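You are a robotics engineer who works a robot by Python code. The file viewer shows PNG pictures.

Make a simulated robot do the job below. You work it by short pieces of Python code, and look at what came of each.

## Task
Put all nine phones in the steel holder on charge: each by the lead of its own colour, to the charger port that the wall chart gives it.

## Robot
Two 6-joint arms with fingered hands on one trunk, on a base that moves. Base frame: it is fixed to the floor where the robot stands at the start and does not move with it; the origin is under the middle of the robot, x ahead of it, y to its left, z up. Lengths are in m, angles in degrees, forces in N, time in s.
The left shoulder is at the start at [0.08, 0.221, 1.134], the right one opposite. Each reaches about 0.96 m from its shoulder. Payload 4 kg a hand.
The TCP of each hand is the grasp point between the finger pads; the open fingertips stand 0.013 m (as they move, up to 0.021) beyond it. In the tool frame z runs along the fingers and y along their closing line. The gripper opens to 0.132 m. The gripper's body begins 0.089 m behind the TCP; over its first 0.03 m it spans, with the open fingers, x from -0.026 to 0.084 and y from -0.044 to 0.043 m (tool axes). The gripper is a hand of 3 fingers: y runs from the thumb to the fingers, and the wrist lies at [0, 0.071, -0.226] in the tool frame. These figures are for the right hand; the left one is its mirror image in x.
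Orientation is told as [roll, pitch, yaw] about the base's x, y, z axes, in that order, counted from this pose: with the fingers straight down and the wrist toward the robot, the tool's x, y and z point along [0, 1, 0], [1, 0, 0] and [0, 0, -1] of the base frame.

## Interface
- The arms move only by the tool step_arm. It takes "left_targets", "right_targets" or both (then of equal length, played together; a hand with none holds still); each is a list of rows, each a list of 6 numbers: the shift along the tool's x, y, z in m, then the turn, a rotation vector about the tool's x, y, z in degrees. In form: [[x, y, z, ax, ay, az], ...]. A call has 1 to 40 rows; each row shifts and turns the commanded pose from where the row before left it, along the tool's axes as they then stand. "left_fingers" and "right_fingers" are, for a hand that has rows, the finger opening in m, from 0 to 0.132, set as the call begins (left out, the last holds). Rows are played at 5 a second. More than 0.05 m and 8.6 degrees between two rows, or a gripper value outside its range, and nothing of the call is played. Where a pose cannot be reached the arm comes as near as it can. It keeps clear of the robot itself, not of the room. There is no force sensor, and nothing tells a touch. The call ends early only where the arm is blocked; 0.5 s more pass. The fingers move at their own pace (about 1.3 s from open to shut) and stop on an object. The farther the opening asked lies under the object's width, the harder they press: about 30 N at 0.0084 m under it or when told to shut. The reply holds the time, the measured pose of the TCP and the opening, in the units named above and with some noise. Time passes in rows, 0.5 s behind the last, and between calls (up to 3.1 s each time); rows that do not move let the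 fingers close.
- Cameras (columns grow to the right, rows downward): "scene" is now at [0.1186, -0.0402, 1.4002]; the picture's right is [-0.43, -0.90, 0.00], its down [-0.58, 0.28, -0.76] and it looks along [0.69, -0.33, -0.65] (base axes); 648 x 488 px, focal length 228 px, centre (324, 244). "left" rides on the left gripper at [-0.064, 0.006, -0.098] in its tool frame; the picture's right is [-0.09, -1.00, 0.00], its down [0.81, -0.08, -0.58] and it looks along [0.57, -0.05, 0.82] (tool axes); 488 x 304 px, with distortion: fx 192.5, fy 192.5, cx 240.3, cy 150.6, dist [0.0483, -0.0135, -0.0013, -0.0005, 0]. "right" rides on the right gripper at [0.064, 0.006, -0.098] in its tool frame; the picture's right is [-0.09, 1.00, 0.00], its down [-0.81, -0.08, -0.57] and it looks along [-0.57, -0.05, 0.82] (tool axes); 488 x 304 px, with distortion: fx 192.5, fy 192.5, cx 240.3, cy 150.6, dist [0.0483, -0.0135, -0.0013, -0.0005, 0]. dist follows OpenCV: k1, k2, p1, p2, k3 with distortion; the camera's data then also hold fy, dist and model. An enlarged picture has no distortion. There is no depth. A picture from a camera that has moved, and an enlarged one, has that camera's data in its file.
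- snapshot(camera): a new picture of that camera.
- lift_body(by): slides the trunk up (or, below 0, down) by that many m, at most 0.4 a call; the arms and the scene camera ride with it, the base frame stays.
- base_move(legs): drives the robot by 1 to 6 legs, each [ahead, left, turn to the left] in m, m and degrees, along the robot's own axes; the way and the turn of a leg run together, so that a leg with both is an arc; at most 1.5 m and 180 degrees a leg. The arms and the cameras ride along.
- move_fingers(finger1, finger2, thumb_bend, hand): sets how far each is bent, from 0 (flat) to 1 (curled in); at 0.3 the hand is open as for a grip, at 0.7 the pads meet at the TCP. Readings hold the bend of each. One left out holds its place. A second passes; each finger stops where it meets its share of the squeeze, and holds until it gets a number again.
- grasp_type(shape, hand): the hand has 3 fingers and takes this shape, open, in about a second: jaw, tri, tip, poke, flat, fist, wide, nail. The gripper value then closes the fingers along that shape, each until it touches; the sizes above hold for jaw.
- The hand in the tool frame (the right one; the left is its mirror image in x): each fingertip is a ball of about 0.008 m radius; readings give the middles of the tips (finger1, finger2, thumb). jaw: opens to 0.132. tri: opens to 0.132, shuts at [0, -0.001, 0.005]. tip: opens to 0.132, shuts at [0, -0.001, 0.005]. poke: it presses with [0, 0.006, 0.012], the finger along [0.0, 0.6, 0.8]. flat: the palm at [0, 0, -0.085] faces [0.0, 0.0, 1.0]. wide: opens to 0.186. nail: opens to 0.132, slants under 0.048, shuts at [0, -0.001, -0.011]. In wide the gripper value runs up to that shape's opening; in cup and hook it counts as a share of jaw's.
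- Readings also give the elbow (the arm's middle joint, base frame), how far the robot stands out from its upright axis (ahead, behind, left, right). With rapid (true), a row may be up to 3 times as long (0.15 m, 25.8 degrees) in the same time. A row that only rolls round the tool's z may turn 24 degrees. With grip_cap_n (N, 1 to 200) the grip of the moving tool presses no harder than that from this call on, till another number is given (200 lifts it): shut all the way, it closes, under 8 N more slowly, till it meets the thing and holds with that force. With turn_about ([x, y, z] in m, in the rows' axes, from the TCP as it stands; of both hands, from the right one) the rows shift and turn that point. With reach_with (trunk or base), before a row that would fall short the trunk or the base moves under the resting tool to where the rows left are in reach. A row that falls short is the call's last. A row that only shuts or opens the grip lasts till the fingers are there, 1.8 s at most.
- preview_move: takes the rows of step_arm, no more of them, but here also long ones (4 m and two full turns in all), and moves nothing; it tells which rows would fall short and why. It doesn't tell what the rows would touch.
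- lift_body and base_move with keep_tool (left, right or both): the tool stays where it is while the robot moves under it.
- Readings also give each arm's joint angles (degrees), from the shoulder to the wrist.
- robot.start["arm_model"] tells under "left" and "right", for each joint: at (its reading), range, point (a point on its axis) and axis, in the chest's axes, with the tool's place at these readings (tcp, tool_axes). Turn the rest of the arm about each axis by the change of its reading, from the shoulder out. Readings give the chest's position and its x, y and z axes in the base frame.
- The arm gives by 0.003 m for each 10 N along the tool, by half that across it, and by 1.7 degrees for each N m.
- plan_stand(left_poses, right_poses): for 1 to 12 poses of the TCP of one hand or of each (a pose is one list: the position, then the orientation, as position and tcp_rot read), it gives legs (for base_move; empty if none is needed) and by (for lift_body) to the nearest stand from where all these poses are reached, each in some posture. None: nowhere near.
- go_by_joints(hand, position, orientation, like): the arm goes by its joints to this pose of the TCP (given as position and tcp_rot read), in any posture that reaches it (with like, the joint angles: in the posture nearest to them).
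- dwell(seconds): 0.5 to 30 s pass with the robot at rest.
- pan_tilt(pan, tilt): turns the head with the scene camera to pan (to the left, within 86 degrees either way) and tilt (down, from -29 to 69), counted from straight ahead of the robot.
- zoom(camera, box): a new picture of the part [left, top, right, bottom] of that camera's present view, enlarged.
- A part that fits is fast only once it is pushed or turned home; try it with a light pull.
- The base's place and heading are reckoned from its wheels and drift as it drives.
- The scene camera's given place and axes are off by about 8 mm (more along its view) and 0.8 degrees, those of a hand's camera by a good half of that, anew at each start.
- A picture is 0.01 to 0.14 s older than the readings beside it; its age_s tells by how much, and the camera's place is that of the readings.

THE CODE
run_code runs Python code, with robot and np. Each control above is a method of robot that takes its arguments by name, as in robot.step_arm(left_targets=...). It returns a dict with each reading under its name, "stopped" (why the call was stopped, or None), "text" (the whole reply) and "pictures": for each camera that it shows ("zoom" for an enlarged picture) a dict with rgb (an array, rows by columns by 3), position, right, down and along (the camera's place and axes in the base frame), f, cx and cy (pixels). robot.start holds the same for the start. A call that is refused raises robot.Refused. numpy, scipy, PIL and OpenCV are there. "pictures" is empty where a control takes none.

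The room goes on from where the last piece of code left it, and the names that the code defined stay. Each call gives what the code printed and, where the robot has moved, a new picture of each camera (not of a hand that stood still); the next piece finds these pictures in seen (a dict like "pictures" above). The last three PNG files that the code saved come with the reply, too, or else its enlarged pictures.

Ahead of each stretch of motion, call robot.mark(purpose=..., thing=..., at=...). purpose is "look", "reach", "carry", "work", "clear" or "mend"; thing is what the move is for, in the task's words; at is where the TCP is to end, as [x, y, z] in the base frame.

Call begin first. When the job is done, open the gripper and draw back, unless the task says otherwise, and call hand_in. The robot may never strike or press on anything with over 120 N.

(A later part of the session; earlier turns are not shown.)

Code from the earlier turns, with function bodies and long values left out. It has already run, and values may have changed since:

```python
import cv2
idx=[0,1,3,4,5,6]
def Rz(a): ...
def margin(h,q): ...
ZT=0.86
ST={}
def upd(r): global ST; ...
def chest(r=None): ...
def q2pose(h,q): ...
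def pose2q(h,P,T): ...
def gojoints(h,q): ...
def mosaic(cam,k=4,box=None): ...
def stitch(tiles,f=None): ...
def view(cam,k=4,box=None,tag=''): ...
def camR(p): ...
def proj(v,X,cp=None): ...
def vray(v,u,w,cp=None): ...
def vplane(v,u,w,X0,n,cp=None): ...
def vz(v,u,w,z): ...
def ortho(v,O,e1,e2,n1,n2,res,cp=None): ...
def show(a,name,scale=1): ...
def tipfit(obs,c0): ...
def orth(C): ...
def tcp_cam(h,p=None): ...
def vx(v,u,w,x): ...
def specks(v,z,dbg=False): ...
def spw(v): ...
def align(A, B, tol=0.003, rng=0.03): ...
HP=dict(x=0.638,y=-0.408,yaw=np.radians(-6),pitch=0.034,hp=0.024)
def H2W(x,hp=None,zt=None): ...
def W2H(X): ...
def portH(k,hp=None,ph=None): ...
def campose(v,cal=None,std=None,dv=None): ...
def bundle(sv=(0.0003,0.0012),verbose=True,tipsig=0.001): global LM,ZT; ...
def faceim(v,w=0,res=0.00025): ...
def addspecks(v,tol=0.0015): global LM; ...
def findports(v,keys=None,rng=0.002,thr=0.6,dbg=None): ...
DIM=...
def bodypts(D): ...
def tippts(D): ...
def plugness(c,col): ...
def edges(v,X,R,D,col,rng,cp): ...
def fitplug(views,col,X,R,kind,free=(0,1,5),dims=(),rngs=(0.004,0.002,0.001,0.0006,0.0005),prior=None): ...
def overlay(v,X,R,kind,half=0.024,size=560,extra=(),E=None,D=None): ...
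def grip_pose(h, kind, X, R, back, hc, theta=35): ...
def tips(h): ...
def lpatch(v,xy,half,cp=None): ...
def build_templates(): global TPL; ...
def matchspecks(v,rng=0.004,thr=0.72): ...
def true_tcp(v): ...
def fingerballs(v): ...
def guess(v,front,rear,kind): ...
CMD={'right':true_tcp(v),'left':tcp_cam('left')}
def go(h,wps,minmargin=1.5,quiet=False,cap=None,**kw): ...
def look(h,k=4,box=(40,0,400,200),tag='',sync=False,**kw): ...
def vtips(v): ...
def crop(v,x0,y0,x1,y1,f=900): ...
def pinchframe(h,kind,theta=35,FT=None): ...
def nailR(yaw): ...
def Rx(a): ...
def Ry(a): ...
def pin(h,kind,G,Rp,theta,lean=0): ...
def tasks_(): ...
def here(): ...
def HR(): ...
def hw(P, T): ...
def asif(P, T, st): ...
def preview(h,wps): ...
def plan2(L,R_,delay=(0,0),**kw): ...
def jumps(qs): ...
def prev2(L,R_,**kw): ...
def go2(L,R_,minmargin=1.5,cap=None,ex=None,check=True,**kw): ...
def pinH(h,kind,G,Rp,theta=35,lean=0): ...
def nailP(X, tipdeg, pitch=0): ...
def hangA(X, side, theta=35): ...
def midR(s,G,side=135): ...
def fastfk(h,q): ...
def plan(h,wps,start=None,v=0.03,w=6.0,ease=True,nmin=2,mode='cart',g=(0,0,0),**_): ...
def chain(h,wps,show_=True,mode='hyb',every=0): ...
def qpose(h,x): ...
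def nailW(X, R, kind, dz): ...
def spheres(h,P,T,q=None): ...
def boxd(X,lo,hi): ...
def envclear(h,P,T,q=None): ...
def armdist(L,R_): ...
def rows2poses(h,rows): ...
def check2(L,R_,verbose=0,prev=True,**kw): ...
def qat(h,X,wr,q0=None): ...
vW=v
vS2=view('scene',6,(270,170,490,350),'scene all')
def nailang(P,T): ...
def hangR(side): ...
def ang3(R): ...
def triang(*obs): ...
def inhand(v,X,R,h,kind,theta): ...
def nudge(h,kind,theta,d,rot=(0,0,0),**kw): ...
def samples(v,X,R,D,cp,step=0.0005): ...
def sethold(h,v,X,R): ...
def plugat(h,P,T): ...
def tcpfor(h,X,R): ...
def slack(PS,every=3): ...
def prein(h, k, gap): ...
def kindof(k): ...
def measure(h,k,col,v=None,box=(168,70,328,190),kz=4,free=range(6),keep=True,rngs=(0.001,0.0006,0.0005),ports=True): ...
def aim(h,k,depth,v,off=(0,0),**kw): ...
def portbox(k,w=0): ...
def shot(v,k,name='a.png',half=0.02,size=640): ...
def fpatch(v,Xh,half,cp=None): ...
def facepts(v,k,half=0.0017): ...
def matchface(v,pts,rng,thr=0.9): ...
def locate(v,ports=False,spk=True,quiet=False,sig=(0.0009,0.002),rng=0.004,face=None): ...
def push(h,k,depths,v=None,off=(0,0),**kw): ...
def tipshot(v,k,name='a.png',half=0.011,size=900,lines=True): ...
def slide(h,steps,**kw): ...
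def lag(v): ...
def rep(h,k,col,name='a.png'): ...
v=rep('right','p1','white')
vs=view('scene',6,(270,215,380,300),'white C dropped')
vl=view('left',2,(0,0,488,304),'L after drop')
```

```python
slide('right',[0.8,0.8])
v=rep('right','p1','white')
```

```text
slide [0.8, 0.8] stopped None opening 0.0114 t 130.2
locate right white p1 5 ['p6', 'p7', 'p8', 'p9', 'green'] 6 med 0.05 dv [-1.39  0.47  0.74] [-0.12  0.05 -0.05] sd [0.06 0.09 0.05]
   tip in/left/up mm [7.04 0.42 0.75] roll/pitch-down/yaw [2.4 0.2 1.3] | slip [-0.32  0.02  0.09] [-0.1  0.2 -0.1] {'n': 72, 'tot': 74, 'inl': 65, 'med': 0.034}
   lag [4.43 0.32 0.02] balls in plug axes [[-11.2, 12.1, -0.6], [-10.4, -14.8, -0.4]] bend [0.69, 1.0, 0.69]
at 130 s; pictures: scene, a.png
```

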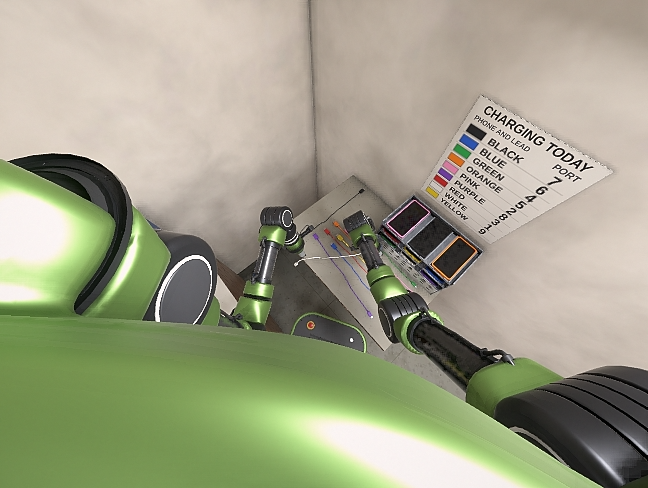

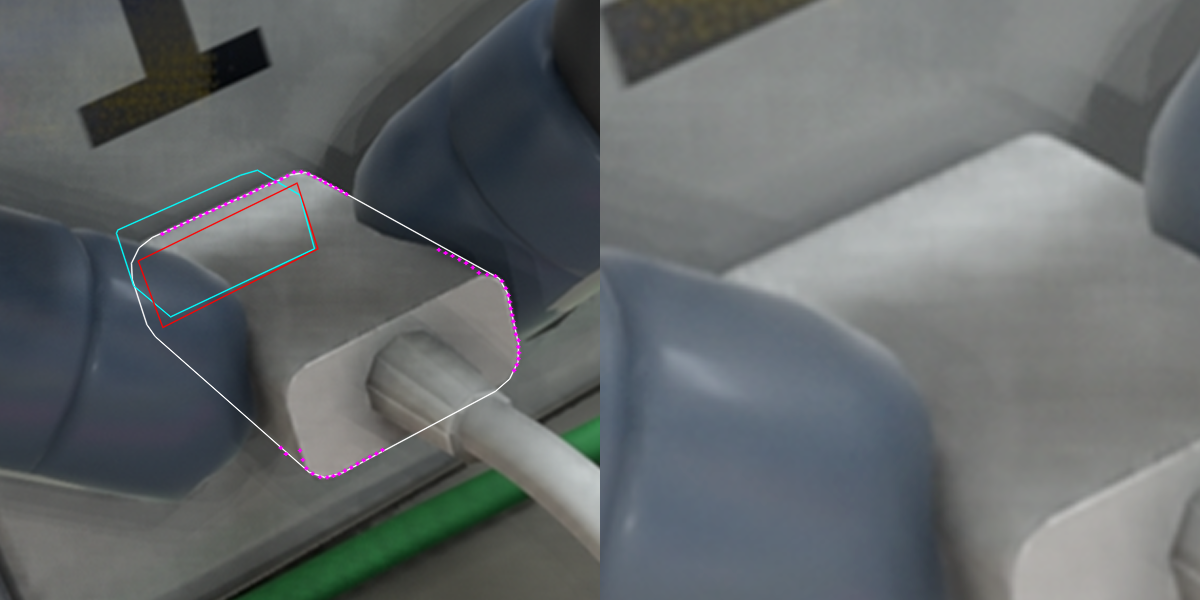

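```python
vHome=v
P,T=true_tcp(v);ft=np.array(ST['right_fingertips']);Rp=HR()@Rz(-90);O=H2W(portH('p1'))
for nm,tip,d in(('finger',ft[0],np.array([0,0.75,-0.66])),('thumb',ft[2],np.array([0,-0.62,-0.79]))):
    pts=np.array([(P+T@(tip+d*s)-O)@Rp for s in (0,0.005,0.01,0.015,0.022,0.03,0.04)])*1000;sg=1 if nm=='finger' else -1
    print(nm,pts.round(1).tolist(),(boxd(pts,(-24,sg*33-7.9,-4.15),(0,sg*33+7.9,4.15))-8).round(1))
slide('right',[-2.2,-2.2,-1.4])
v=rep('right','p1','white')
```

```text
finger [[-13.5, 12.1, 0.7], [-13.9, 15.5, 4.3], [-14.3, 19.0, 7.9], [-14.7, 22.4, 11.5], [-15.2, 27.2, 16.6], [-15.9, 32.7, 22.3], [-16.7, 39.6, 29.5]] [ 5.   1.6 -0.8 -0.2  4.4 10.2 17.4]
thumb [[-12.0, -14.8, -0.1], [-15.4, -17.5, 2.5], [-18.7, -20.2, 5.0], [-22.1, -22.9, 7.6], [-26.8, -26.6, 11.3], [-32.1, -31.0, 15.4], [-38.8, -36.3, 20.6]] [ 2.3 -0.4 -3.  -3.9 -0.4  5.9 14.2]
slide [-2.2, -2.2, -1.4] stopped None opening 0.0115 t 131.1
locate right white p1 5 ['p6', 'p7', 'p8', 'p9', 'green'] 6 med 0.04 dv [ 0.02 -0.1  -0.81] [-0.03  0.14 -0.07] sd [0.06 0.09 0.05]
   tip in/left/up mm [7.43 0.24 0.67] roll/pitch-down/yaw [ 2.6  0.5 -0. ] | slip [ 1.08 -0.32 -0.45] [ 0.1  0.4 -1.2] {'n': 70, 'tot': 72, 'inl': 65, 'med': 0.029}
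   lag [-0.64 -0.01 -0.38] balls in plug axes [[-12.5, 12.2, -0.3], [-11.2, -14.7, 0.1]] bend [0.68, 1.0, 0.69]
at 131 s; pictures: scene, a.png
```

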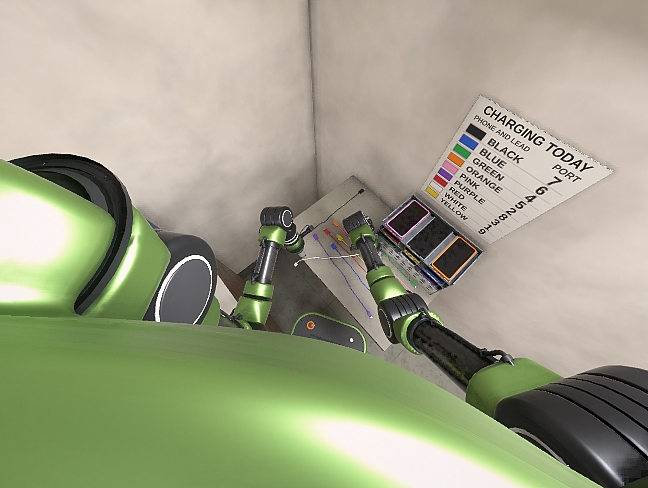

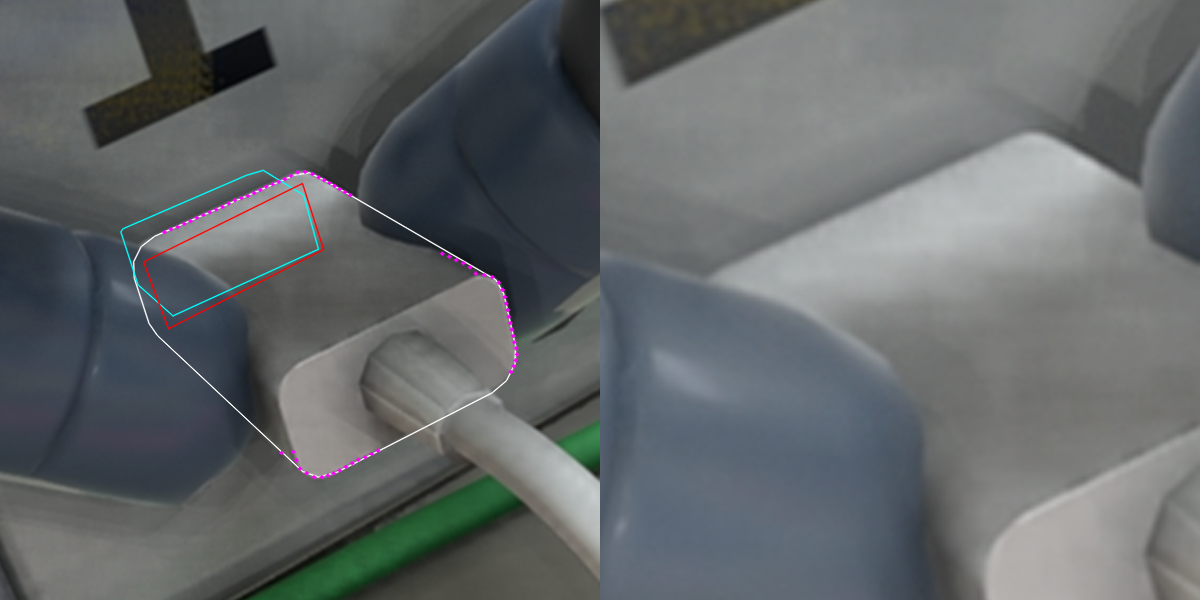

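```python
vs=view('scene',8,(275,240,325,285),'white C');vl=view('left',6,(250,95,330,150),'white C')
show(np.hstack([cv2.resize(vs['rgb'],None,fx=1,fy=1)[:304*1,:648],vl['rgb'][::-1,::-1][:304,:488]]) if 0 else vs['rgb'],'a.png',1.5);show(vl['rgb'][::-1,::-1],'b.png',1.5)
print(vs['rgb'].shape,vl['rgb'].shape)
for u in (0.36,0.28,0.2,0.12):
  for pit in (0,25,45,70,90):
    s=''
    for hd in (45,60,75,90,105):
        q=pose2q('left',*hw(*pinH('left','C',[u,0.33,-0.02*pit/45],Rz(hd)@Ry(pit),40)));s+=f'{str(None if q is None else q[idx][[1,3,4,5]].round(0).astype(int)):24s}'
    print(u,pit,s)
```

```text
(488, 648, 3) (333, 488, 3)
0.36 0 [   2   -3 -112   61]   [   6    4 -111   73]   [   9   11 -109   83]   [  11   17 -106   94]   [  11   23 -103  103]   
0.36 25 [  -2   10 -112   40]   [  -1   17 -109   53]   [  -2   23 -105   65]   [  -2   28 -100   76]   [ -4  31 -94  87]       
0.36 45 [   0   19 -114   21]   [  -3   27 -110   33]   [  -6   33 -104   45]   [ -9  38 -96  56]       [-12  42 -86  66]       
0.36 70 [   8   27 -117   -2]   [   3   36 -113    8]   [  -4   44 -107   17]   [-10  51 -98  25]       [-16  58 -86  32]       
0.36 90 None                    None                    [   7   48 -110   -9]   [  -2   57 -104   -2]   [-11  67 -95   3]       
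0.28 0 [  -2    5 -113   74]   [   1   11 -111   84]   [   2   17 -108   94]   [   3   23 -105  103]   [   3   27 -101  112]   
0.28 25 [  -9   16 -110   51]   [  -9   22 -106   63]   [ -10   27 -101   74]   [-11  31 -95  85]       [-12  34 -88  95]       
0.28 45 [ -10   25 -111   30]   [ -12   31 -105   41]   [-15  37 -98  52]       [-18  41 -89  62]       [-21  44 -78  72]       
0.28 70 [  -4   32 -116    4]   [  -9   40 -111   12]   [ -15   47 -103   20]   [-20  54 -93  26]       [-26  61 -79  32]       
0.28 90 [  10   33 -116  -20]   [   1   42 -115  -12]   [  -7   50 -110   -6]   [ -14   58 -103   -2]   [-21  67 -93   1]       
0.2 0 [  -3   13 -111   87]   [  -2   19 -108   97]   [  -2   24 -105  106]   [  -2   28 -101  114]   [ -3  32 -96 122]       
0.2 25 [ -13   23 -105   65]   [ -14   28 -100   76]   [-15  31 -94  86]       [-17  34 -87  96]       [-19  36 -79 106]       
0.2 45 [ -17   32 -104   42]   [-20  37 -96  52]       [-23  41 -87  62]       [-26  44 -76  72]       [-29  46 -64  83]       
0.2 70 [ -14   39 -111   11]   [ -19   46 -104   18]   [-24  52 -94  23]       [-30  60 -81  29]       [-35  71 -61  35]       
0.2 90 [  -4   40 -116  -13]   [ -11   47 -112   -8]   [ -17   53 -106   -5]   [-24  60 -99  -4]       [-30  69 -89  -3]       
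0.12 0 [  -2   21 -107  100]   [  -2   26 -103  109]   [ -3  30 -99 117]       [ -4  33 -94 125]       [ -7  36 -89 133]       
0.12 25 [-15  29 -97  80]       [-16  32 -91  90]       [-18  35 -84 100]       [-20  36 -76 110]       [-22  36 -68 121]       
0.12 45 [-21  39 -93  56]       [-24  43 -83  65]       [-27  45 -71  76]       [-30  46 -58  89]       [-32  42 -43 106]       
0.12 70 [ -21   48 -100   20]   [-27  55 -90  25]       [-32  64 -75  31]       [-36  78 -50  37]       [-37 134  -8  12]       
0.12 90 [ -13   49 -110   -7]   [ -20   55 -104   -5]   [-26  62 -96  -4]       [-32  76 -83  -3]       [ -31 -103  -61  -84]
at 131 s; pictures: a.png, b.png
```

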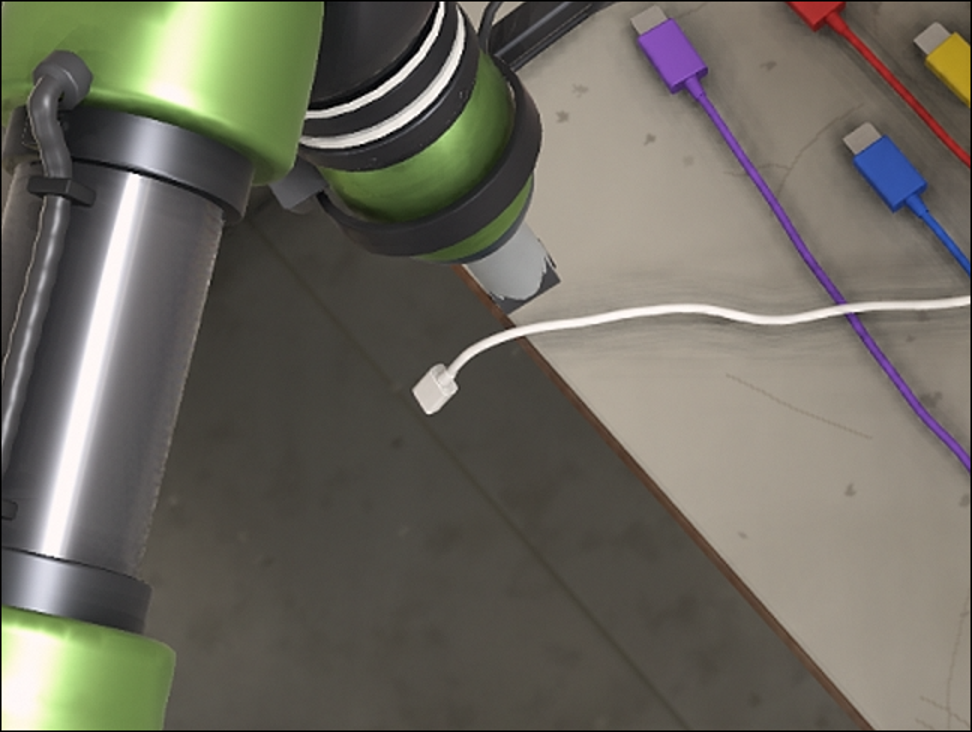

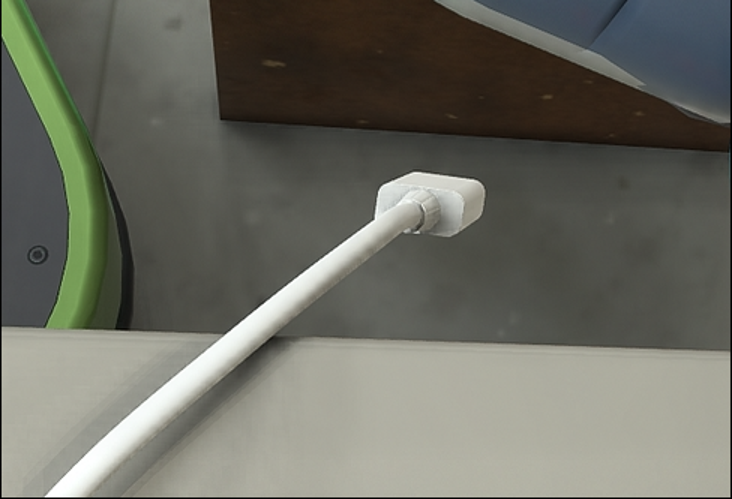

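```python
def flip(v,p,s=1): return np.array([v['rgb'].shape[1],v['rgb'].shape[0]])-np.array(p)/s
Xc_,m=triang((vs,np.array((436,381))/1.5),(vl,flip(vl,(422,207),1.5)));Xe,m2=triang((vs,np.array((430,393))/1.5),(vl,flip(vl,(441,200),1.5)));print(W2H(Xc_).round(3),m)
for pit in (50,65):
    R0_=HR()@Rz(85)@Ry(pit);X1,R1,D,info=fitplug([vs,vl],'white',Xc_+R0_[:,0]*0.018,R0_,'C',free=range(6),rngs=(0.003,0.002,0.001,0.0006));Rh_=HR().T@R1
    print(W2H(X1).round(3),'fw',Rh_[:,0].round(2),'up',Rh_[:,2].round(2),info)
q=pose2q('left',*pin('left','C',X1-R1[:,0]*0.013,R1,40));print(q[idx].round(0))
show(np.hstack([overlay(vs,X1,R1,'C',size=400),overlay(vl,X1,R1,'C',size=400)]),'a.png',1)
def intool(v,p,x):
    P,T=true_tcp(v);o,d=vray(v,*p);o=T.T@(o-P);d=T.T@d;return ((o+d*(x-o[0])/d[0])*1000).round(1)
for nm,p,x in(('tip',(685,259),-0.012),('dip disc',(836,298),-0.0205),('dip bottom',(836,318),-0.0205),('thumb tip',(470,188),0),('thumb joint',(365,124),0),('thumb knuckle',(85,35),-0.01)): print(nm,intool(vW,flip(vW,p,0.7),x))
# the other wide plugs, from the clear head picture
AP={}
for col,fr,re in(('green',(447,293),(476,307)),('orange',(381,313),(405,333)),('pink',(450,356),(475,376)),('red',(327,356),(350,377)),('yellow',(405,394),(428,414)),('blue',(368,445),(390,468)),('purple',(261,385),(280,410))):
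    X0,R0_=guess(vS2,fr,re,'A');X1,R1,D,info=fitplug([vS2],col,X0,R0_,'A');AP[col]=(X1,R1)
    print(col,W2H(X1-R1[:,0]*0.012).round(4),round(np.degrees(np.arctan2(R1[1,0],R1[0,0])-HP['yaw']),1),info)
```

```text
[ 0.313  0.318 -0.04 ] [1.28, 1.28]
[ 0.314  0.329 -0.051] fw [ 0.13  0.68 -0.72] up [-0.05  0.73  0.68] {'n': 137, 'tot': 201, 'inl': 90, 'med': 0.111}
[ 0.316  0.324 -0.055] fw [ 0.22  0.4  -0.89] up [0.05 0.91 0.42] {'n': 156, 'tot': 156, 'inl': 117, 'med': 0.078}
[ 34. -17.  83.  46. -87.  24.]
tip [-12.   18.5 -15.2]
dip disc [-20.5  38.9 -22.4]
dip bottom [-20.5  41.3 -15.7]
thumb tip [ -0.  -20.5 -13.9]
thumb joint [  0.  -35.3 -29.6]
thumb knuckle [-10.  -58.6 -53.5]
green [0.3066 0.0159 0.0041] 16.8 {'n': 151, 'tot': 151, 'inl': 78, 'med': 0.112}
orange [0.3268 0.068  0.0041] 0.1 {'n': 149, 'tot': 149, 'inl': 80, 'med': 0.119}
pink [0.2661 0.0537 0.0041] 0.7 {'n': 149, 'tot': 149, 'inl': 122, 'med': 0.085}
red [0.3267 0.1239 0.0041] -1.5 {'n': 147, 'tot': 147, 'inl': 80, 'med': 0.179}
yellow [0.2657 0.1012 0.0041] 0.5 {'n': 146, 'tot': 146, 'inl': 74, 'med': 0.174}
blue [0.2527 0.1499 0.0041] -4.9 {'n': 148, 'tot': 148, 'inl': 88, 'med': 0.128}
purple [0.3411 0.179  0.0041] -8.4 {'n': 147, 'tot': 147, 'inl': 84, 'med': 0.074}
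at 131 s; pictures: a.png
```

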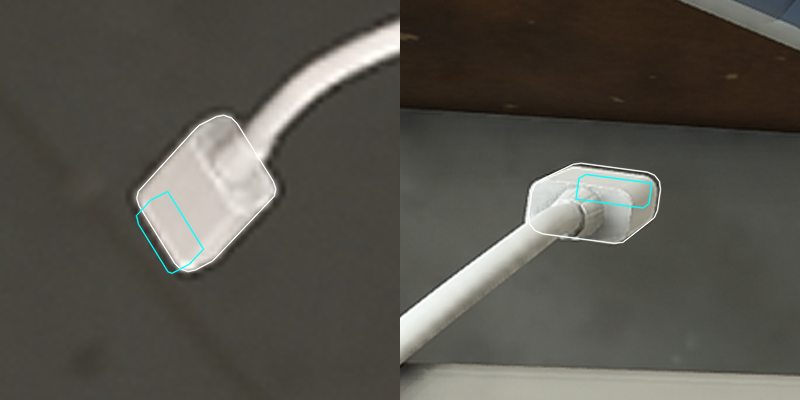

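```python
def qs_(h,p):
    q=pose2q(h,*p);return None if q is None else q[idx].round(0).astype(int).tolist()
for col,(X,R) in AP.items():
    print(col,'L',qs_('left',nailW(X,R,'A',0)),'L flipped',qs_('left',(nailW(X,R,'A',0)[0],nailW(X,R,'A',0)[1]@Rz(180))))
for a in [([0.42,0.03,0.08],5,15),([0.55,0.04,0.2],0,40),([0.52,0.06,0.33],350,70),([0.46,0.12,0.45],335,90),([0.44,0.24,0.45],310,90),([0.44,0.26,0.42],290,90),([0.44,0.26,0.42],275,90),([0.44,0.15,0.33],275,75),([0.43,0.0,0.18],272,60),([0.42,-0.10,0.03],270,40),([0.42,-0.10,0.015],270,25),([0.3,-0.1,0.015],250,30)]:
    p=hw(*nailP(*a));print(a,qs_('left',p),None if qs_('left',p) is None else {k:round(b*1000) for k,b in envclear('left',*p).items()})
for X,t in (((0.44,0.25),90),((0.44,0.22),90),((0.44,0.25),100),((0.44,0.25),120),((0.377,0.248),90),((0.33,0.24),90),((0.33,0.24),120)):
    print(X,t,qs_('left',hw(*nailP(list(X)+[0.003],t,0))))
```

```text
green L None L flipped [-14, 20, 53, -1, -32, -178]
orange L None L flipped [-7, 12, 64, 23, -40, 145]
pink L None L flipped [-16, 11, 65, 15, -38, 158]
red L [-11, 30, 36, -14, -104, -19] L flipped [-4, 4, 75, 25, -44, 139]
yellow L [-18, 32, 32, -8, -104, -11] L flipped [-14, 3, 75, 16, -40, 156]
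blue L [-19, 19, 54, -11, -112, -16] L flipped [-13, -4, 83, 21, -43, 147]
purple L [-8, 18, 56, -20, -109, -31] L flipped [3, -2, 81, 33, -52, 124]
([0.42, 0.03, 0.08], 5, 15) None None
([0.55, 0.04, 0.2], 0, 40) [-7, 47, 32, -47, -106, -10] {'wall': 109, 'holder': 248, 'table': 196, 'desk': 511}
([0.52, 0.06, 0.33], 350, 70) [-14, 25, 75, -77, -108, -20] {'wall': 166, 'holder': 207, 'table': 280, 'desk': 385}
([0.46, 0.12, 0.45], 335, 90) [-20, 6, 110, -92, -94, -26] {'wall': 275, 'holder': 257, 'table': 310, 'desk': 293}
([0.44, 0.24, 0.45], 310, 90) [-4, -25, 139, -74, -58, -29] {'wall': 415, 'holder': 398, 'table': 362, 'desk': 285}
([0.44, 0.26, 0.42], 290, 90) [24, -32, 138, -21, -17, -70] {'wall': 447, 'holder': 409, 'table': 337, 'desk': 321}
([0.44, 0.26, 0.42], 275, 90) [39, -26, 135, 55, -30, -141] {'wall': 455, 'holder': 419, 'table': 338, 'desk': 303}
([0.44, 0.15, 0.33], 275, 75) [16, -16, 122, -1, -27, -99] {'wall': 348, 'holder': 316, 'table': 270, 'desk': 269}
([0.43, 0.0, 0.18], 272, 60) [-1, 4, 86, -37, -28, -70] {'wall': 197, 'holder': 208, 'table': 150, 'desk': 283}
([0.42, -0.1, 0.03], 270, 40) None None
([0.42, -0.1, 0.015], 270, 25) None None
([0.3, -0.1, 0.015], 250, 30) None None
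(0.44, 0.25) 90 [20, 16, 58, 25, -106, 40]
(0.44, 0.22) 90 [17, 20, 52, 27, -103, 41]
(0.44, 0.25) 100 [21, 14, 61, 30, -102, 48]
(0.44, 0.25) 120 [23, 11, 66, 36, -94, 64]
(0.377, 0.248) 90 [14, 8, 69, 29, -106, 46]
(0.33, 0.24) 90 [9, 4, 75, 31, -104, 52]
(0.33, 0.24) 120 [11, -2, 81, 39, -89, 74]
at 131 s; pictures: none, as the robot has not moved
```

```python
def nailPR(X,tipdeg,pitch=0):  # right hand, camera behind the plug
    T=Rz(tipdeg)@Ry(-pitch)@np.diag([-1.,1,-1]);return np.array(X,float)-T@[0,0,-0.007],T
def nailWR(X,R,kind,dz):
    T=R@np.diag([-1.,1,-1]);c=X+R@[-DIM[kind]['L']/2,0,0];return np.array([c[0],c[1],ZT-0.003+dz]),T
for col,(X,R) in AP.items(): print(col,'R',qs_('right',nailWR(X,R,'A',0)))
for a in [([0.42,0.02,0.07],5,15),([0.53,0.03,0.2],0,45),([0.50,0.06,0.34],350,70),([0.42,0.10,0.46],340,90),([0.40,0.10,0.46],320,90),([0.40,0.10,0.46],300,90),([0.35,0.10,0.46],300,90),([0.35,0.15,0.46],300,90),([0.40,0.15,0.46],310,90),([0.3,0.03,0.25],320,60),([0.3,0.02,0.01],340,0)]:
    p=hw(*nailPR(*a));print(a,qs_('right',p),None if qs_('right',p) is None else {k:round(b*1000) for k,b in envclear('right',*p).items()})
for X in ((0.42,0.10),(0.40,0.15),(0.35,0.15)):
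    print(X,[(s,qs_('left',hw(*pinH('left','C',list(X)+[0.06],Rz(s)@Ry(90),40)))) for s in (100,120,140,160,180)])
for t in (339,320):
  for p in (30,50,70,90): print('high',t,p,qs_('left',hw(*pinH('left','C',[0.40,0.2,0.45],Rz(t)@Ry(-p),40))))
```

```text
green R None
orange R None
pink R [-38, 34, 29, -46, -55, -88]
red R None
yellow R [-43, 28, 39, -44, -62, -88]
blue R [-48, 23, 47, -43, -71, -82]
purple R None
([0.42, 0.02, 0.07], 5, 15) None None
([0.53, 0.03, 0.2], 0, 45) None None
([0.5, 0.06, 0.34], 350, 70) [-43, 29, 72, -55, -43, -47] {'wall': 204, 'holder': 244, 'table': 289, 'desk': 482}
([0.42, 0.1, 0.46], 340, 90) [-50, 17, 98, -71, -54, -30] {'wall': 253, 'holder': 276, 'table': 287, 'desk': 459}
([0.4, 0.1, 0.46], 320, 90) [-57, 21, 91, -85, -78, -23] {'wall': 269, 'holder': 293, 'table': 301, 'desk': 446}
([0.4, 0.1, 0.46], 300, 90) [-60, 33, 72, -93, -100, -15] {'wall': 280, 'holder': 319, 'table': 344, 'desk': 449}
([0.35, 0.1, 0.46], 300, 90) [-60, 25, 85, -94, -100, -20] {'wall': 280, 'holder': 294, 'table': 313, 'desk': 441}
([0.35, 0.15, 0.46], 300, 90) [-65, 25, 85, -96, -105, -21] {'wall': 330, 'holder': 326, 'table': 317, 'desk': 427}
([0.4, 0.15, 0.46], 310, 90) [-64, 27, 82, -92, -94, -19] {'wall': 325, 'holder': 327, 'table': 322, 'desk': 432}
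([0.3, 0.03, 0.25], 320, 60) [-44, 9, 91, -63, -75, -38] {'wall': 198, 'holder': 106, 'table': 220, 'desk': 454}
([0.3, 0.02, 0.01], 340, 0) None None
(0.42, 0.1) [(100, [20, 4, 66, 81, -72, 30]), (120, [11, -4, 75, 89, -45, 34]), (140, [-2, -7, 77, 108, -14, 24]), (160, [-14, -2, 73, -103, -18, -115]), (180, [-21, 7, 62, -91, -44, -118])]
(0.4, 0.15) [(100, [25, -4, 75, 79, -77, 30]), (120, [15, -12, 82, 88, -49, 33]), (140, [0, -14, 85, 109, -16, 23]), (160, [-15, -11, 81, -103, -19, -115]), (180, [-23, -2, 72, -89, -46, -120])]
(0.35, 0.15) [(100, [19, -10, 81, 81, -71, 31]), (120, [7, -17, 86, 92, -41, 32]), (140, [-11, -17, 87, 145, -8, -9]), (160, [-25, -12, 82, -96, -29, -119]), (180, [-32, -2, 73, -86, -54, -120])]
high 339 30 [-24, 6, 133, -76, -125, -31]
high 339 50 [-29, -3, 129, -82, -112, -8]
high 339 70 [-29, -8, 119, -92, -102, 15]
high 339 90 [-24, -8, 106, -105, -96, 37]
high 320 30 [-19, -3, 144, -61, -111, -39]
high 320 50 [-23, -15, 139, -69, -92, -12]
high 320 70 [-23, -20, 129, -84, -78, 16]
high 320 90 [-19, -18, 115, -103, -73, 44]
at 131 s; pictures: none, as the robot has not moved
```

```python
import contextlib
@contextlib.contextmanager
def trunk(dz):
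    global ST
    old=ST;ST=dict(ST);ST['chest position']=[*old['chest position'][:2],old['chest position'][2]+dz]
    try: yield
    finally: ST=old
for dz in (-0.05,-0.07):
  with trunk(dz):
    print('---',dz)
    print({col:qs_('right',nailWR(X,R,'A',0)) for col,(X,R) in AP.items()})
    print({k:qs_('right',prein('right',k,0.018)) for k in('p2','p3','p4','p5','p7','p9')})
    for a in [([0.40,0.02,0.07],5,20),([0.50,0.03,0.22],355,55),([0.48,0.06,0.36],340,75),([0.42,0.11,0.45],310,90),([0.42,0.11,0.45],310,75)]: print(a,qs_('right',hw(*nailPR(*a))))
    print('L low',[(s,qs_('left',hw(*pinH('left','C',[0.42,0.11,0.055],Rz(s)@Ry(90),40)))) for s in (110,120,130)])
    print('L high',[(t,p,qs_('left',hw(*pinH('left','C',[0.41,0.18,0.45],Rz(t)@Ry(-p),40)))) for t in (335,325) for p in (60,75,90)])
    print('R low',[(s,qs_('right',hw(*hangA([0.41,0.18,0.06],s)))) for s in (145,155,165)])
    print('L park',[(u,p,qs_('left',hw(*pinH('left','C',[u,0.325,-0.01],Rz(t)@Ry(p),40)))) for u,t in ((0.27,80),(0.2,75),(0.1,70),(0.02,70)) for p in (20,40)])
    print('L black',qs_('left',hw(*nailP([0.377,0.248,0.003],90,0))))
```

```text
--- -0.05
{'green': [-35, 37, 34, -40, -49, -110], 'orange': None, 'pink': [-38, 27, 51, -41, -66, -99], 'red': [-47, 38, 31, -44, -67, -84], 'yellow': [-43, 23, 56, -41, -71, -97], 'blue': [-48, 19, 62, -41, -79, -90], 'purple': None}
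{'p2': [-35, 9, 78, -29, -117, 6], 'p3': [-33, 4, 84, -31, -117, 3], 'p4': [-30, 0, 89, -32, -116, 1], 'p5': [-28, -4, 94, -33, -115, -2], 'p7': [-21, -13, 102, -35, -111, -8], 'p9': [-12, -20, 107, -38, -104, -15]}
([0.4, 0.02, 0.07], 5, 20) [-36, 39, 38, -37, -47, -93]
([0.5, 0.03, 0.22], 355, 55) [-39, 35, 58, -44, -41, -64]
([0.48, 0.06, 0.36], 340, 75) [-47, 28, 82, -61, -56, -42]
([0.42, 0.11, 0.45], 310, 90) [-60, 31, 81, -90, -90, -23]
([0.42, 0.11, 0.45], 310, 75) [-59, 35, 85, -80, -96, -39]
L low [(110, [18, -5, 84, 80, -62, 42]), (120, [13, -8, 87, 81, -47, 45]), (130, [6, -10, 89, 81, -31, 48])]
L high [(335, 60, [-27, -2, 129, -85, -102, -6]), (335, 75, [-26, -6, 122, -94, -93, 12]), (335, 90, [-22, -6, 113, -104, -88, 30]), (325, 60, [-24, -8, 135, -78, -91, -8]), (325, 75, [-23, -12, 127, -88, -82, 13]), (325, 90, [-20, -12, 118, -101, -77, 33])]
R low [(145, [-51, 12, 62, 116, -9, 13]), (155, [-46, 12, 62, 96, -23, 29]), (165, [-41, 13, 61, 91, -37, 30])]
L park [(0.27, 20, [1, -10, 97, 28, -107, 88]), (0.27, 40, [13, -18, 104, 37, -102, 69]), (0.2, 20, [-12, -14, 100, 30, -103, 95]), (0.2, 40, [-1, -23, 107, 39, -95, 75]), (0.1, 20, [-33, -15, 102, 33, -94, 109]), (0.1, 40, [-27, -27, 110, 40, -81, 90]), (0.02, 20, [-49, -13, 100, 34, -86, 122]), (0.02, 40, [-49, -25, 109, 38, -67, 108])]
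L black [14, 6, 81, 30, -114, 51]
--- -0.07
{'green': [-35, 34, 42, -37, -53, -115], 'orange': [-41, 40, 32, -43, -64, -92], 'pink': [-38, 25, 56, -40, -69, -102], 'red': [-47, 35, 40, -42, -71, -89], 'yellow': [-43, 22, 62, -40, -74, -99], 'blue': [-48, 19, 67, -40, -82, -92], 'purple': [-53, 39, 32, -42, -77, -77]}
{'p2': [-35, 9, 82, -30, -120, 4], 'p3': [-33, 4, 88, -31, -120, 1], 'p4': [-30, 0, 93, -33, -119, -1], 'p5': [-28, -5, 97, -34, -118, -4], 'p7': [-21, -13, 105, -36, -114, -10], 'p9': [-12, -20, 111, -38, -107, -17]}
([0.4, 0.02, 0.07], 5, 20) [-36, 38, 45, -35, -51, -97]
([0.5, 0.03, 0.22], 355, 55) [-39, 35, 62, -41, -44, -68]
([0.48, 0.06, 0.36], 340, 75) [-47, 29, 84, -59, -58, -45]
([0.42, 0.11, 0.45], 310, 90) [-60, 32, 83, -90, -90, -26]
([0.42, 0.11, 0.45], 310, 75) [-59, 37, 86, -81, -97, -42]
L low [(110, [18, -6, 88, 78, -62, 45]), (120, [13, -9, 91, 78, -48, 49]), (130, [6, -11, 93, 76, -32, 55])]
L high [(335, 60, [-27, 0, 131, -86, -102, -10]), (335, 75, [-26, -5, 124, -94, -93, 8]), (335, 90, [-22, -6, 115, -104, -88, 27]), (325, 60, [-24, -6, 137, -78, -92, -12]), (325, 75, [-23, -11, 130, -88, -82, 9]), (325, 90, [-20, -11, 120, -101, -76, 30])]
R low [(145, [-51, 11, 67, 89, -8, 40]), (155, [-46, 10, 68, 87, -23, 39]), (165, [-41, 12, 66, 86, -37, 36])]
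L park [(0.27, 20, [1, -10, 100, 28, -110, 90]), (0.27, 40, [13, -18, 107, 38, -104, 71]), (0.2, 20, [-12, -14, 104, 31, -106, 97]), (0.2, 40, [-1, -24, 111, 39, -98, 77]), (0.1, 20, [-33, -16, 105, 33, -97, 111]), (0.1, 40, [-27, -27, 113, 40, -83, 92]), (0.02, 20, [-49, -13, 103, 34, -88, 124]), (0.02, 40, [-49, -26, 112, 37, -70, 110])]
L black [14, 5, 85, 31, -117, 53]
at 131 s; pictures: none, as the robot has not moved
```

```python
DOWN=0.09
def hoverA(col,dz=0.045): P,T=nailWR(*AP[col],'A',dz+DOWN);return P,T
def away(h,d):  # present command shifted by d (holder frame)
    P,T=CMD[h];return P+HR()@np.array(d,float),T
LW=hw(*pinH('left','C',[0.45,0.33,0.24],Rz(115)@Ry(75),40));print(qs_('left',LW),qs_('right',hoverA('green')))
Rwp=[away('right',(-0.002,0.006,0.03)),qat('right',(0.21,0.075,0.12),(-28,-88,-45),[-40,5,80]),hoverA('green')]
PS=check2([LW],Rwp,verbose=3,v=0.04,w=8,mode='hyb')
with trunk(-DOWN):
    Lw_=(LW[0]-[0,0,DOWN],LW[1])
    for col in AP:
        p=nailWR(*AP[col],'A',0);print(col,qs_('right',p),round(armdist(Lw_,p)*1000),{k:round(b*1000) for k,b in envclear('right',*p).items()})
    print({k:round(b*1000) for k,b in envclear('left',*Lw_).items()})
```

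```text
[52, -14, 124, 66, -103, 71] [-35, 30, 60, -32, -64, -124]
  left 24 rows margin 7 jump 2 {'wall': (409, 0), 'holder': (253, 0), 'table': (101, 0), 'desk': (265, 0)} end q [  52.  -14.  124.   66. -103.   71.]
  right 24 rows margin 5 jump 8 {'wall': (154, 23), 'holder': (1, 0), 'table': (44, 0), 'desk': (449, 6)} end q [ -35.   30.   60.  -32.  -64. -124.]
  arms apart mm 88 at row 0 end 210
    0 (array([0.33, 0.28, 0.1 ]), array([   8.,  -14.,  112.,   23., -108.,   46.])) (array([0.13, 0.01, 0.05]), array([ -33.,   16.,   63.,  -27., -107.,   10.])) 88
    3 (array([0.35, 0.29, 0.12]), array([  14.,  -15.,  115.,   28., -107.,   49.])) (array([0.13, 0.03, 0.09]), array([ -34.,    8.,   82.,  -27., -108.,   -1.])) 127
    6 (array([0.36, 0.3 , 0.14]), array([  21.,  -16.,  117.,   34., -107.,   52.])) (array([0.17, 0.06, 0.11]), array([-35.,   2.,  93., -28., -99., -20.])) 169
    9 (array([0.38, 0.3 , 0.16]), array([  28.,  -16.,  120.,   40., -106.,   56.])) (array([0.21, 0.07, 0.12]), array([-35.,   2.,  94., -28., -89., -42.])) 187
    12 (array([0.39, 0.31, 0.18]), array([  34.,  -16.,  122.,   47., -105.,   60.])) (array([0.23, 0.07, 0.12]), array([-35.,   6.,  92., -29., -82., -61.])) 193
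    15 (array([0.41, 0.32, 0.2 ]), array([  40.,  -16.,  123.,   53., -104.,   63.])) (array([0.26, 0.07, 0.13]), array([-34.,  11.,  86., -29., -76., -80.])) 206
    18 (array([0.43, 0.33, 0.22]), array([  45.,  -16.,  123.,   59., -104.,   67.])) (array([0.28, 0.05, 0.13]), array([ -34.,   17.,   78.,  -31.,  -70., -100.])) 206
    21 (array([0.44, 0.33, 0.23]), array([  50.,  -15.,  124.,   65., -103.,   70.])) (array([0.3 , 0.02, 0.13]), array([ -35.,   27.,   65.,  -32.,  -66., -119.])) 208
   ['every row is in reach']
green [-35, 32, 49, -35, -57, -118] 203 {'wall': 154, 'holder': 59, 'table': 6, 'desk': 455}
orange [-41, 37, 41, -41, -68, -96] 137 {'wall': 204, 'holder': 102, 'table': 6, 'desk': 439}
pink [-38, 24, 61, -39, -72, -105] 179 {'wall': 190, 'holder': 48, 'table': 6, 'desk': 429}
red [-47, 33, 47, -41, -75, -92] 86 {'wall': 260, 'holder': 142, 'table': 6, 'desk': 402}
yellow [-43, 21, 66, -39, -77, -102] 142 {'wall': 237, 'holder': 90, 'table': 6, 'desk': 401}
blue [-48, 18, 71, -40, -85, -95] 114 {'wall': 286, 'holder': 123, 'table': 6, 'desk': 372}
purple [-53, 37, 41, -41, -81, -81] 28 {'wall': 315, 'holder': 203, 'table': 6, 'desk': 360}
{'wall': 507, 'holder': 395, 'table': 167, 'desk': 184}
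at 131 s; pictures: scene
```

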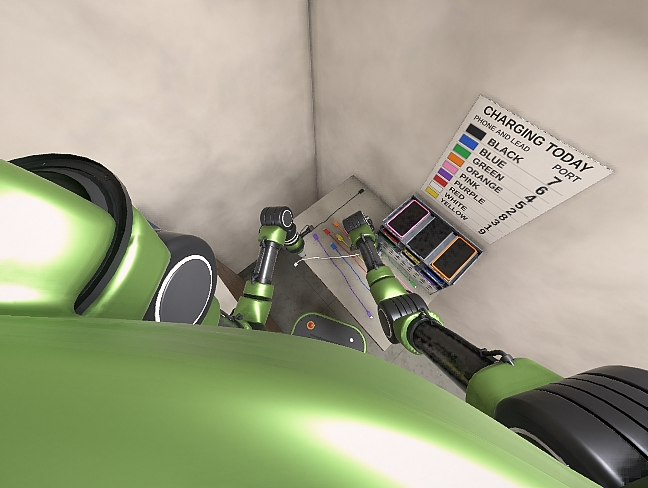

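```python
for q in ([28,-15,118,65,-75,55],[35,-12,118,70,-70,55],[40,-10,115,75,-70,55],[35,-15,122,60,-85,60]):
    p=qpose('left',q)
    with trunk(-DOWN):
        Lw_=(p[0]-[0,0,DOWN],p[1]);print(q,W2H(p[0]).round(2),[round(armdist(Lw_,nailWR(*AP[c],'A',0))*1000) for c in('green','orange','red','purple')],{k:round(b*1000) for k,b in envclear('left',*Lw_).items()})
robot.mark(purpose='clear',thing='white lead, charger-end plug',at=away('right',(-0.002,0.006,0.03))[0].round(3).tolist())
upd(robot.move_fingers(finger1=0.655,thumb_bend=0.62,hand='right'));print(ST['right_bend'],ST['right_fingertips'])
v=measure('right','p1','white');X,R=v['plug'];print(((vtips(v)-X)@R*1000).round(1)[[0,2]].tolist(),lag(v))
show(overlay(v,X,R,'A',half=0.035,size=700,E=v['E'],extra=[portbox('p1')]),'a.png',1)
```

```text
[28, -15, 118, 65, -75, 55] [0.44 0.2  0.25] [87, 21, -8, -56] {'wall': 377, 'holder': 287, 'table': 153, 'desk': 181}
[35, -12, 118, 70, -70, 55] [0.51 0.22 0.29] [144, 79, 55, 4] {'wall': 393, 'holder': 352, 'table': 186, 'desk': 177}
[40, -10, 115, 75, -70, 55] [0.54 0.24 0.29] [182, 117, 86, 30] {'wall': 411, 'holder': 390, 'table': 189, 'desk': 176}
[35, -15, 122, 60, -85, 60] [0.45 0.25 0.24] [131, 64, 23, -18] {'wall': 424, 'holder': 329, 'table': 160, 'desk': 182}
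[0.65, 1.0, 0.61] [[0.0123, 0.0157, 0.0051], [-0.012, -0.0215, -0.0442], [-0.0002, -0.023, 0.0048]]
locate right white p1 5 ['p7', 'p8', 'p9', 'green'] 7 med 0.04 dv [ 0.07 -0.12 -0.77] [-0.04  0.13 -0.05] sd [0.06 0.09 0.05]
   tip in/left/up mm [6.94 0.46 0.86] roll/pitch-down/yaw [ 2.5  0.9 -0.8] | slip [-0.92 -0.06  0.06] [-0.2  0.5 -0.7] {'n': 97, 'tot': 99, 'inl': 95, 'med': 0.027}
[[-8.5, 14.5, -2.3], [-13.5, -25.8, -3.0]] [-1.06 -0.4  -0.54]
at 132 s; pictures: scene, right, a.png
```

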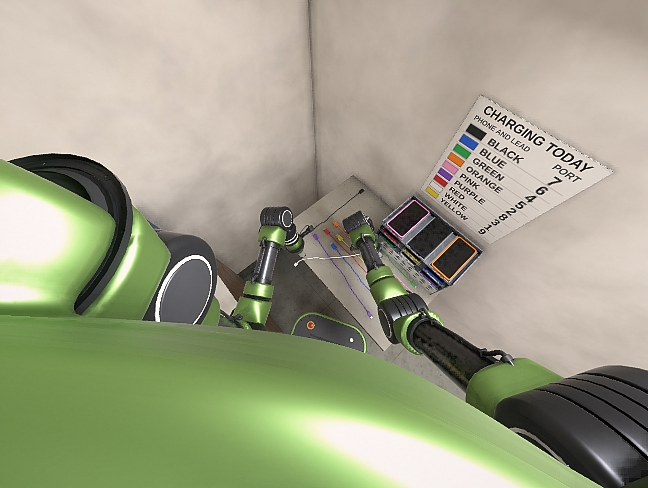

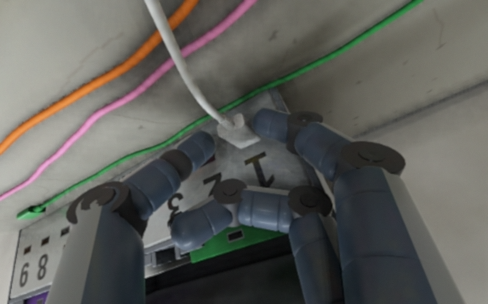

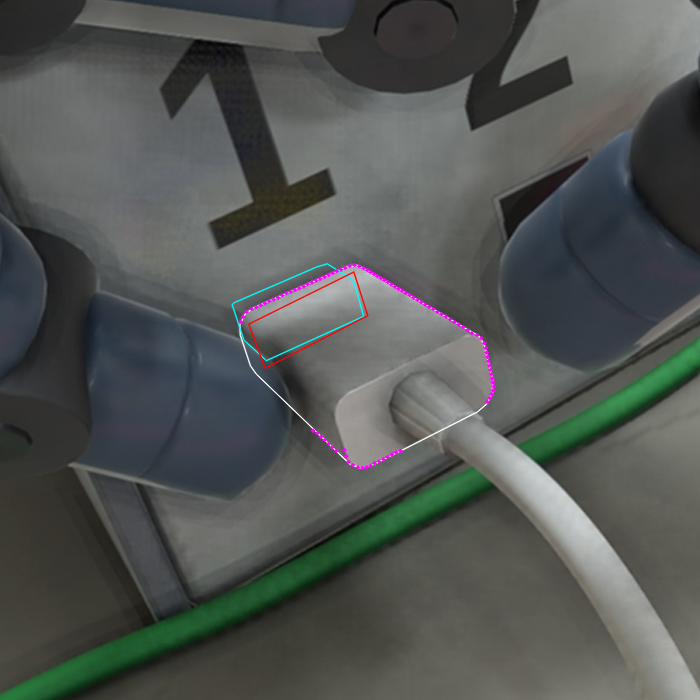

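```python
def lift(by):
    z0=np.array(ST['chest position']);upd(robot.lift_body(by=by));dz=ST['chest position'][2]-z0[2]
    for h in CMD: CMD[h]=(CMD[h][0]+[0,0,dz],CMD[h][1])
    print('lift',by,'got',round(dz,4),'chest',ST['chest position'][2],'stopped',ST['stopped'],'t',ST['t'])
upd(robot.move_fingers(finger1=0.6,finger2=1.0,thumb_bend=0.6,hand='left'))
robot.mark(purpose='reach',thing='green lead, charger-end plug',at=nailWR(*AP['green'],'A',0)[0].round(3).tolist())
Rwp[0]=away('right',(0.001,0.007,0.03))
go2([LW],Rwp,v=0.04,w=8,mode='hyb')
upd(robot.grasp_type(shape='nail',hand='right'))
lift(-DOWN)
print(ST['left_bend'],ST['right_gripper_width'])
v=look('right',4,(60,20,420,260),'R over green A');show(v['rgb'][::-1,::-1],'a.png',0.7)
vs=view('scene',8,(350,215,400,262),'p1');show(vs['rgb'],'b.png',1.2)
```

```text
left 24 rows; margin 7 reading-cmd [-0.1  2.8 -3.1] [0.09 0.46 0.13] chest 1.5613 t 139.1
right 24 rows; margin 5 reading-cmd [ 1.6 -1.2 -1.4] [-0.15  0.28  0.11] chest 1.5613 t 139.1
lift -0.09 got -0.0901 chest 1.4712 stopped None t 141.8
[0.61, 1.0, 0.6] 0.1321
locate R over green A 15 [] 0 med 0.05 dv [-0.54 -0.08 -0.31] [ 0.06  0.18 -0.04] sd [0.21 0.15 0.08]
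   true-cmd mm [ 0.2  -0.92  0.38] [-0.1   0.27  0.  ]
at 142 s; pictures: scene, right, left, a.png, b.png
```

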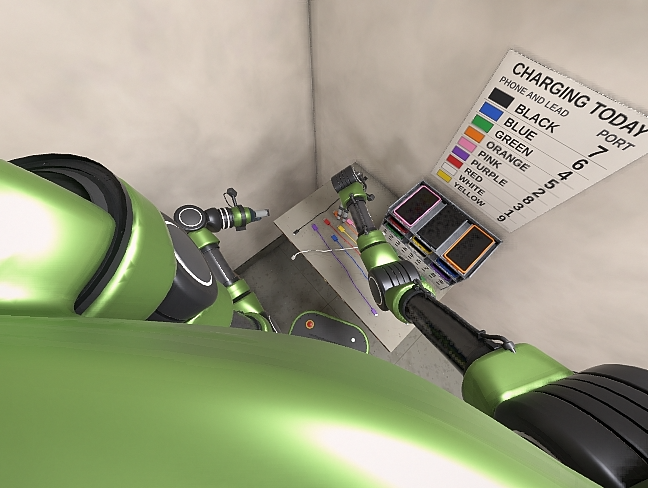

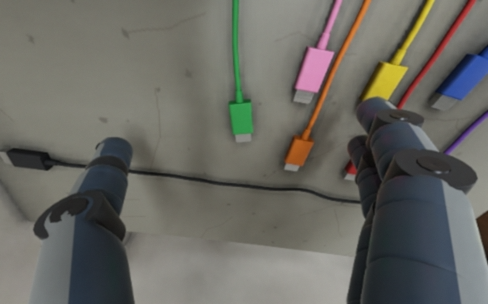

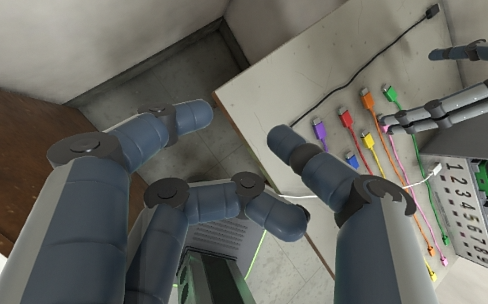

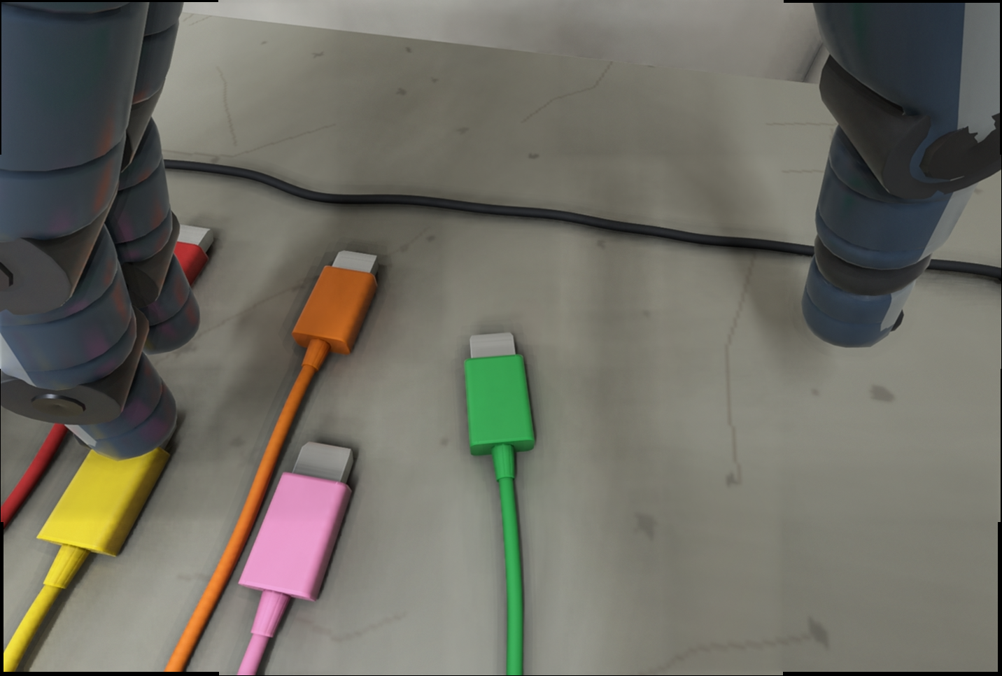

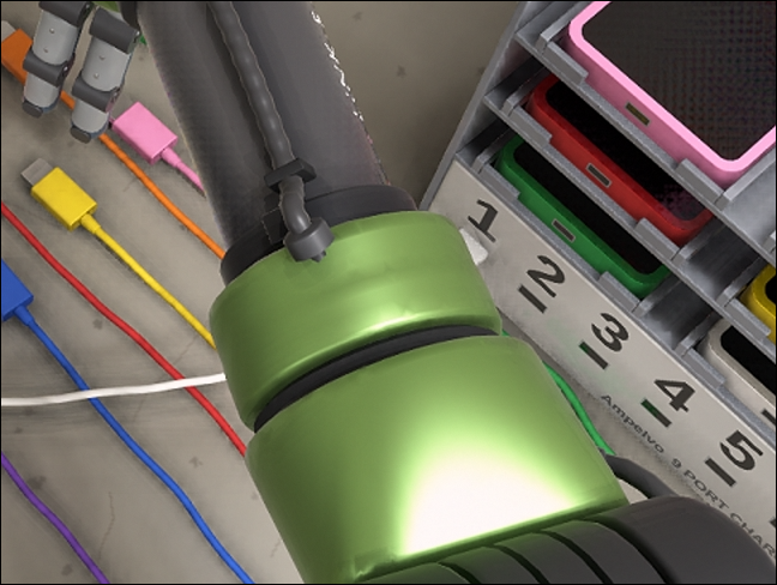

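```python
vG=v
def refit(v,col,name=None):
    X1,R1,D,info=fitplug([v],col,*AP[col],'A');AP[col]=(X1,R1)
    print(col,W2H(X1-R1[:,0]*0.012).round(4),round(np.degrees(np.arctan2(R1[1,0],R1[0,0])-HP['yaw']),1),info)
    if name: show(overlay(v,X1,R1,'A',size=400,E=fitplug.E[0]),name,1)
for col in ('orange','pink'): refit(v,col)
refit(v,'green')
vl=view('left',6,(390,140,470,210),'white from side');show(vl['rgb'],'b.png',1.6)
with trunk(0):
    P,T=nailWR(*AP['green'],'A',0.02);th=np.array([-1,1,1])
    Rwp=[hw(*nailPR([0.39,0.02,0.06],8,15)),hw(*nailPR([0.50,0.02,0.17],358,45)),hw(*nailPR([0.50,0.04,0.27],345,68)),hw(*nailPR([0.44,0.09,0.34],315,88))]
    for a in Rwp: print(qs_('right',a))
```

```text
orange [0.3262 0.0686 0.0041] -0.1 {'n': 153, 'tot': 153, 'inl': 146, 'med': 0.048}
pink [0.2656 0.0546 0.0041] 1.4 {'n': 134, 'tot': 183, 'inl': 121, 'med': 0.01}
green [0.3062 0.0165 0.0041] 16.8 {'n': 154, 'tot': 154, 'inl': 153, 'med': 0.012}
[-36, 38, 47, -33, -55, -104]
[-38, 40, 52, -37, -45, -77]
[-43, 31, 72, -55, -50, -48]
[-57, 30, 74, -87, -83, -15]
at 142 s; pictures: b.png
```

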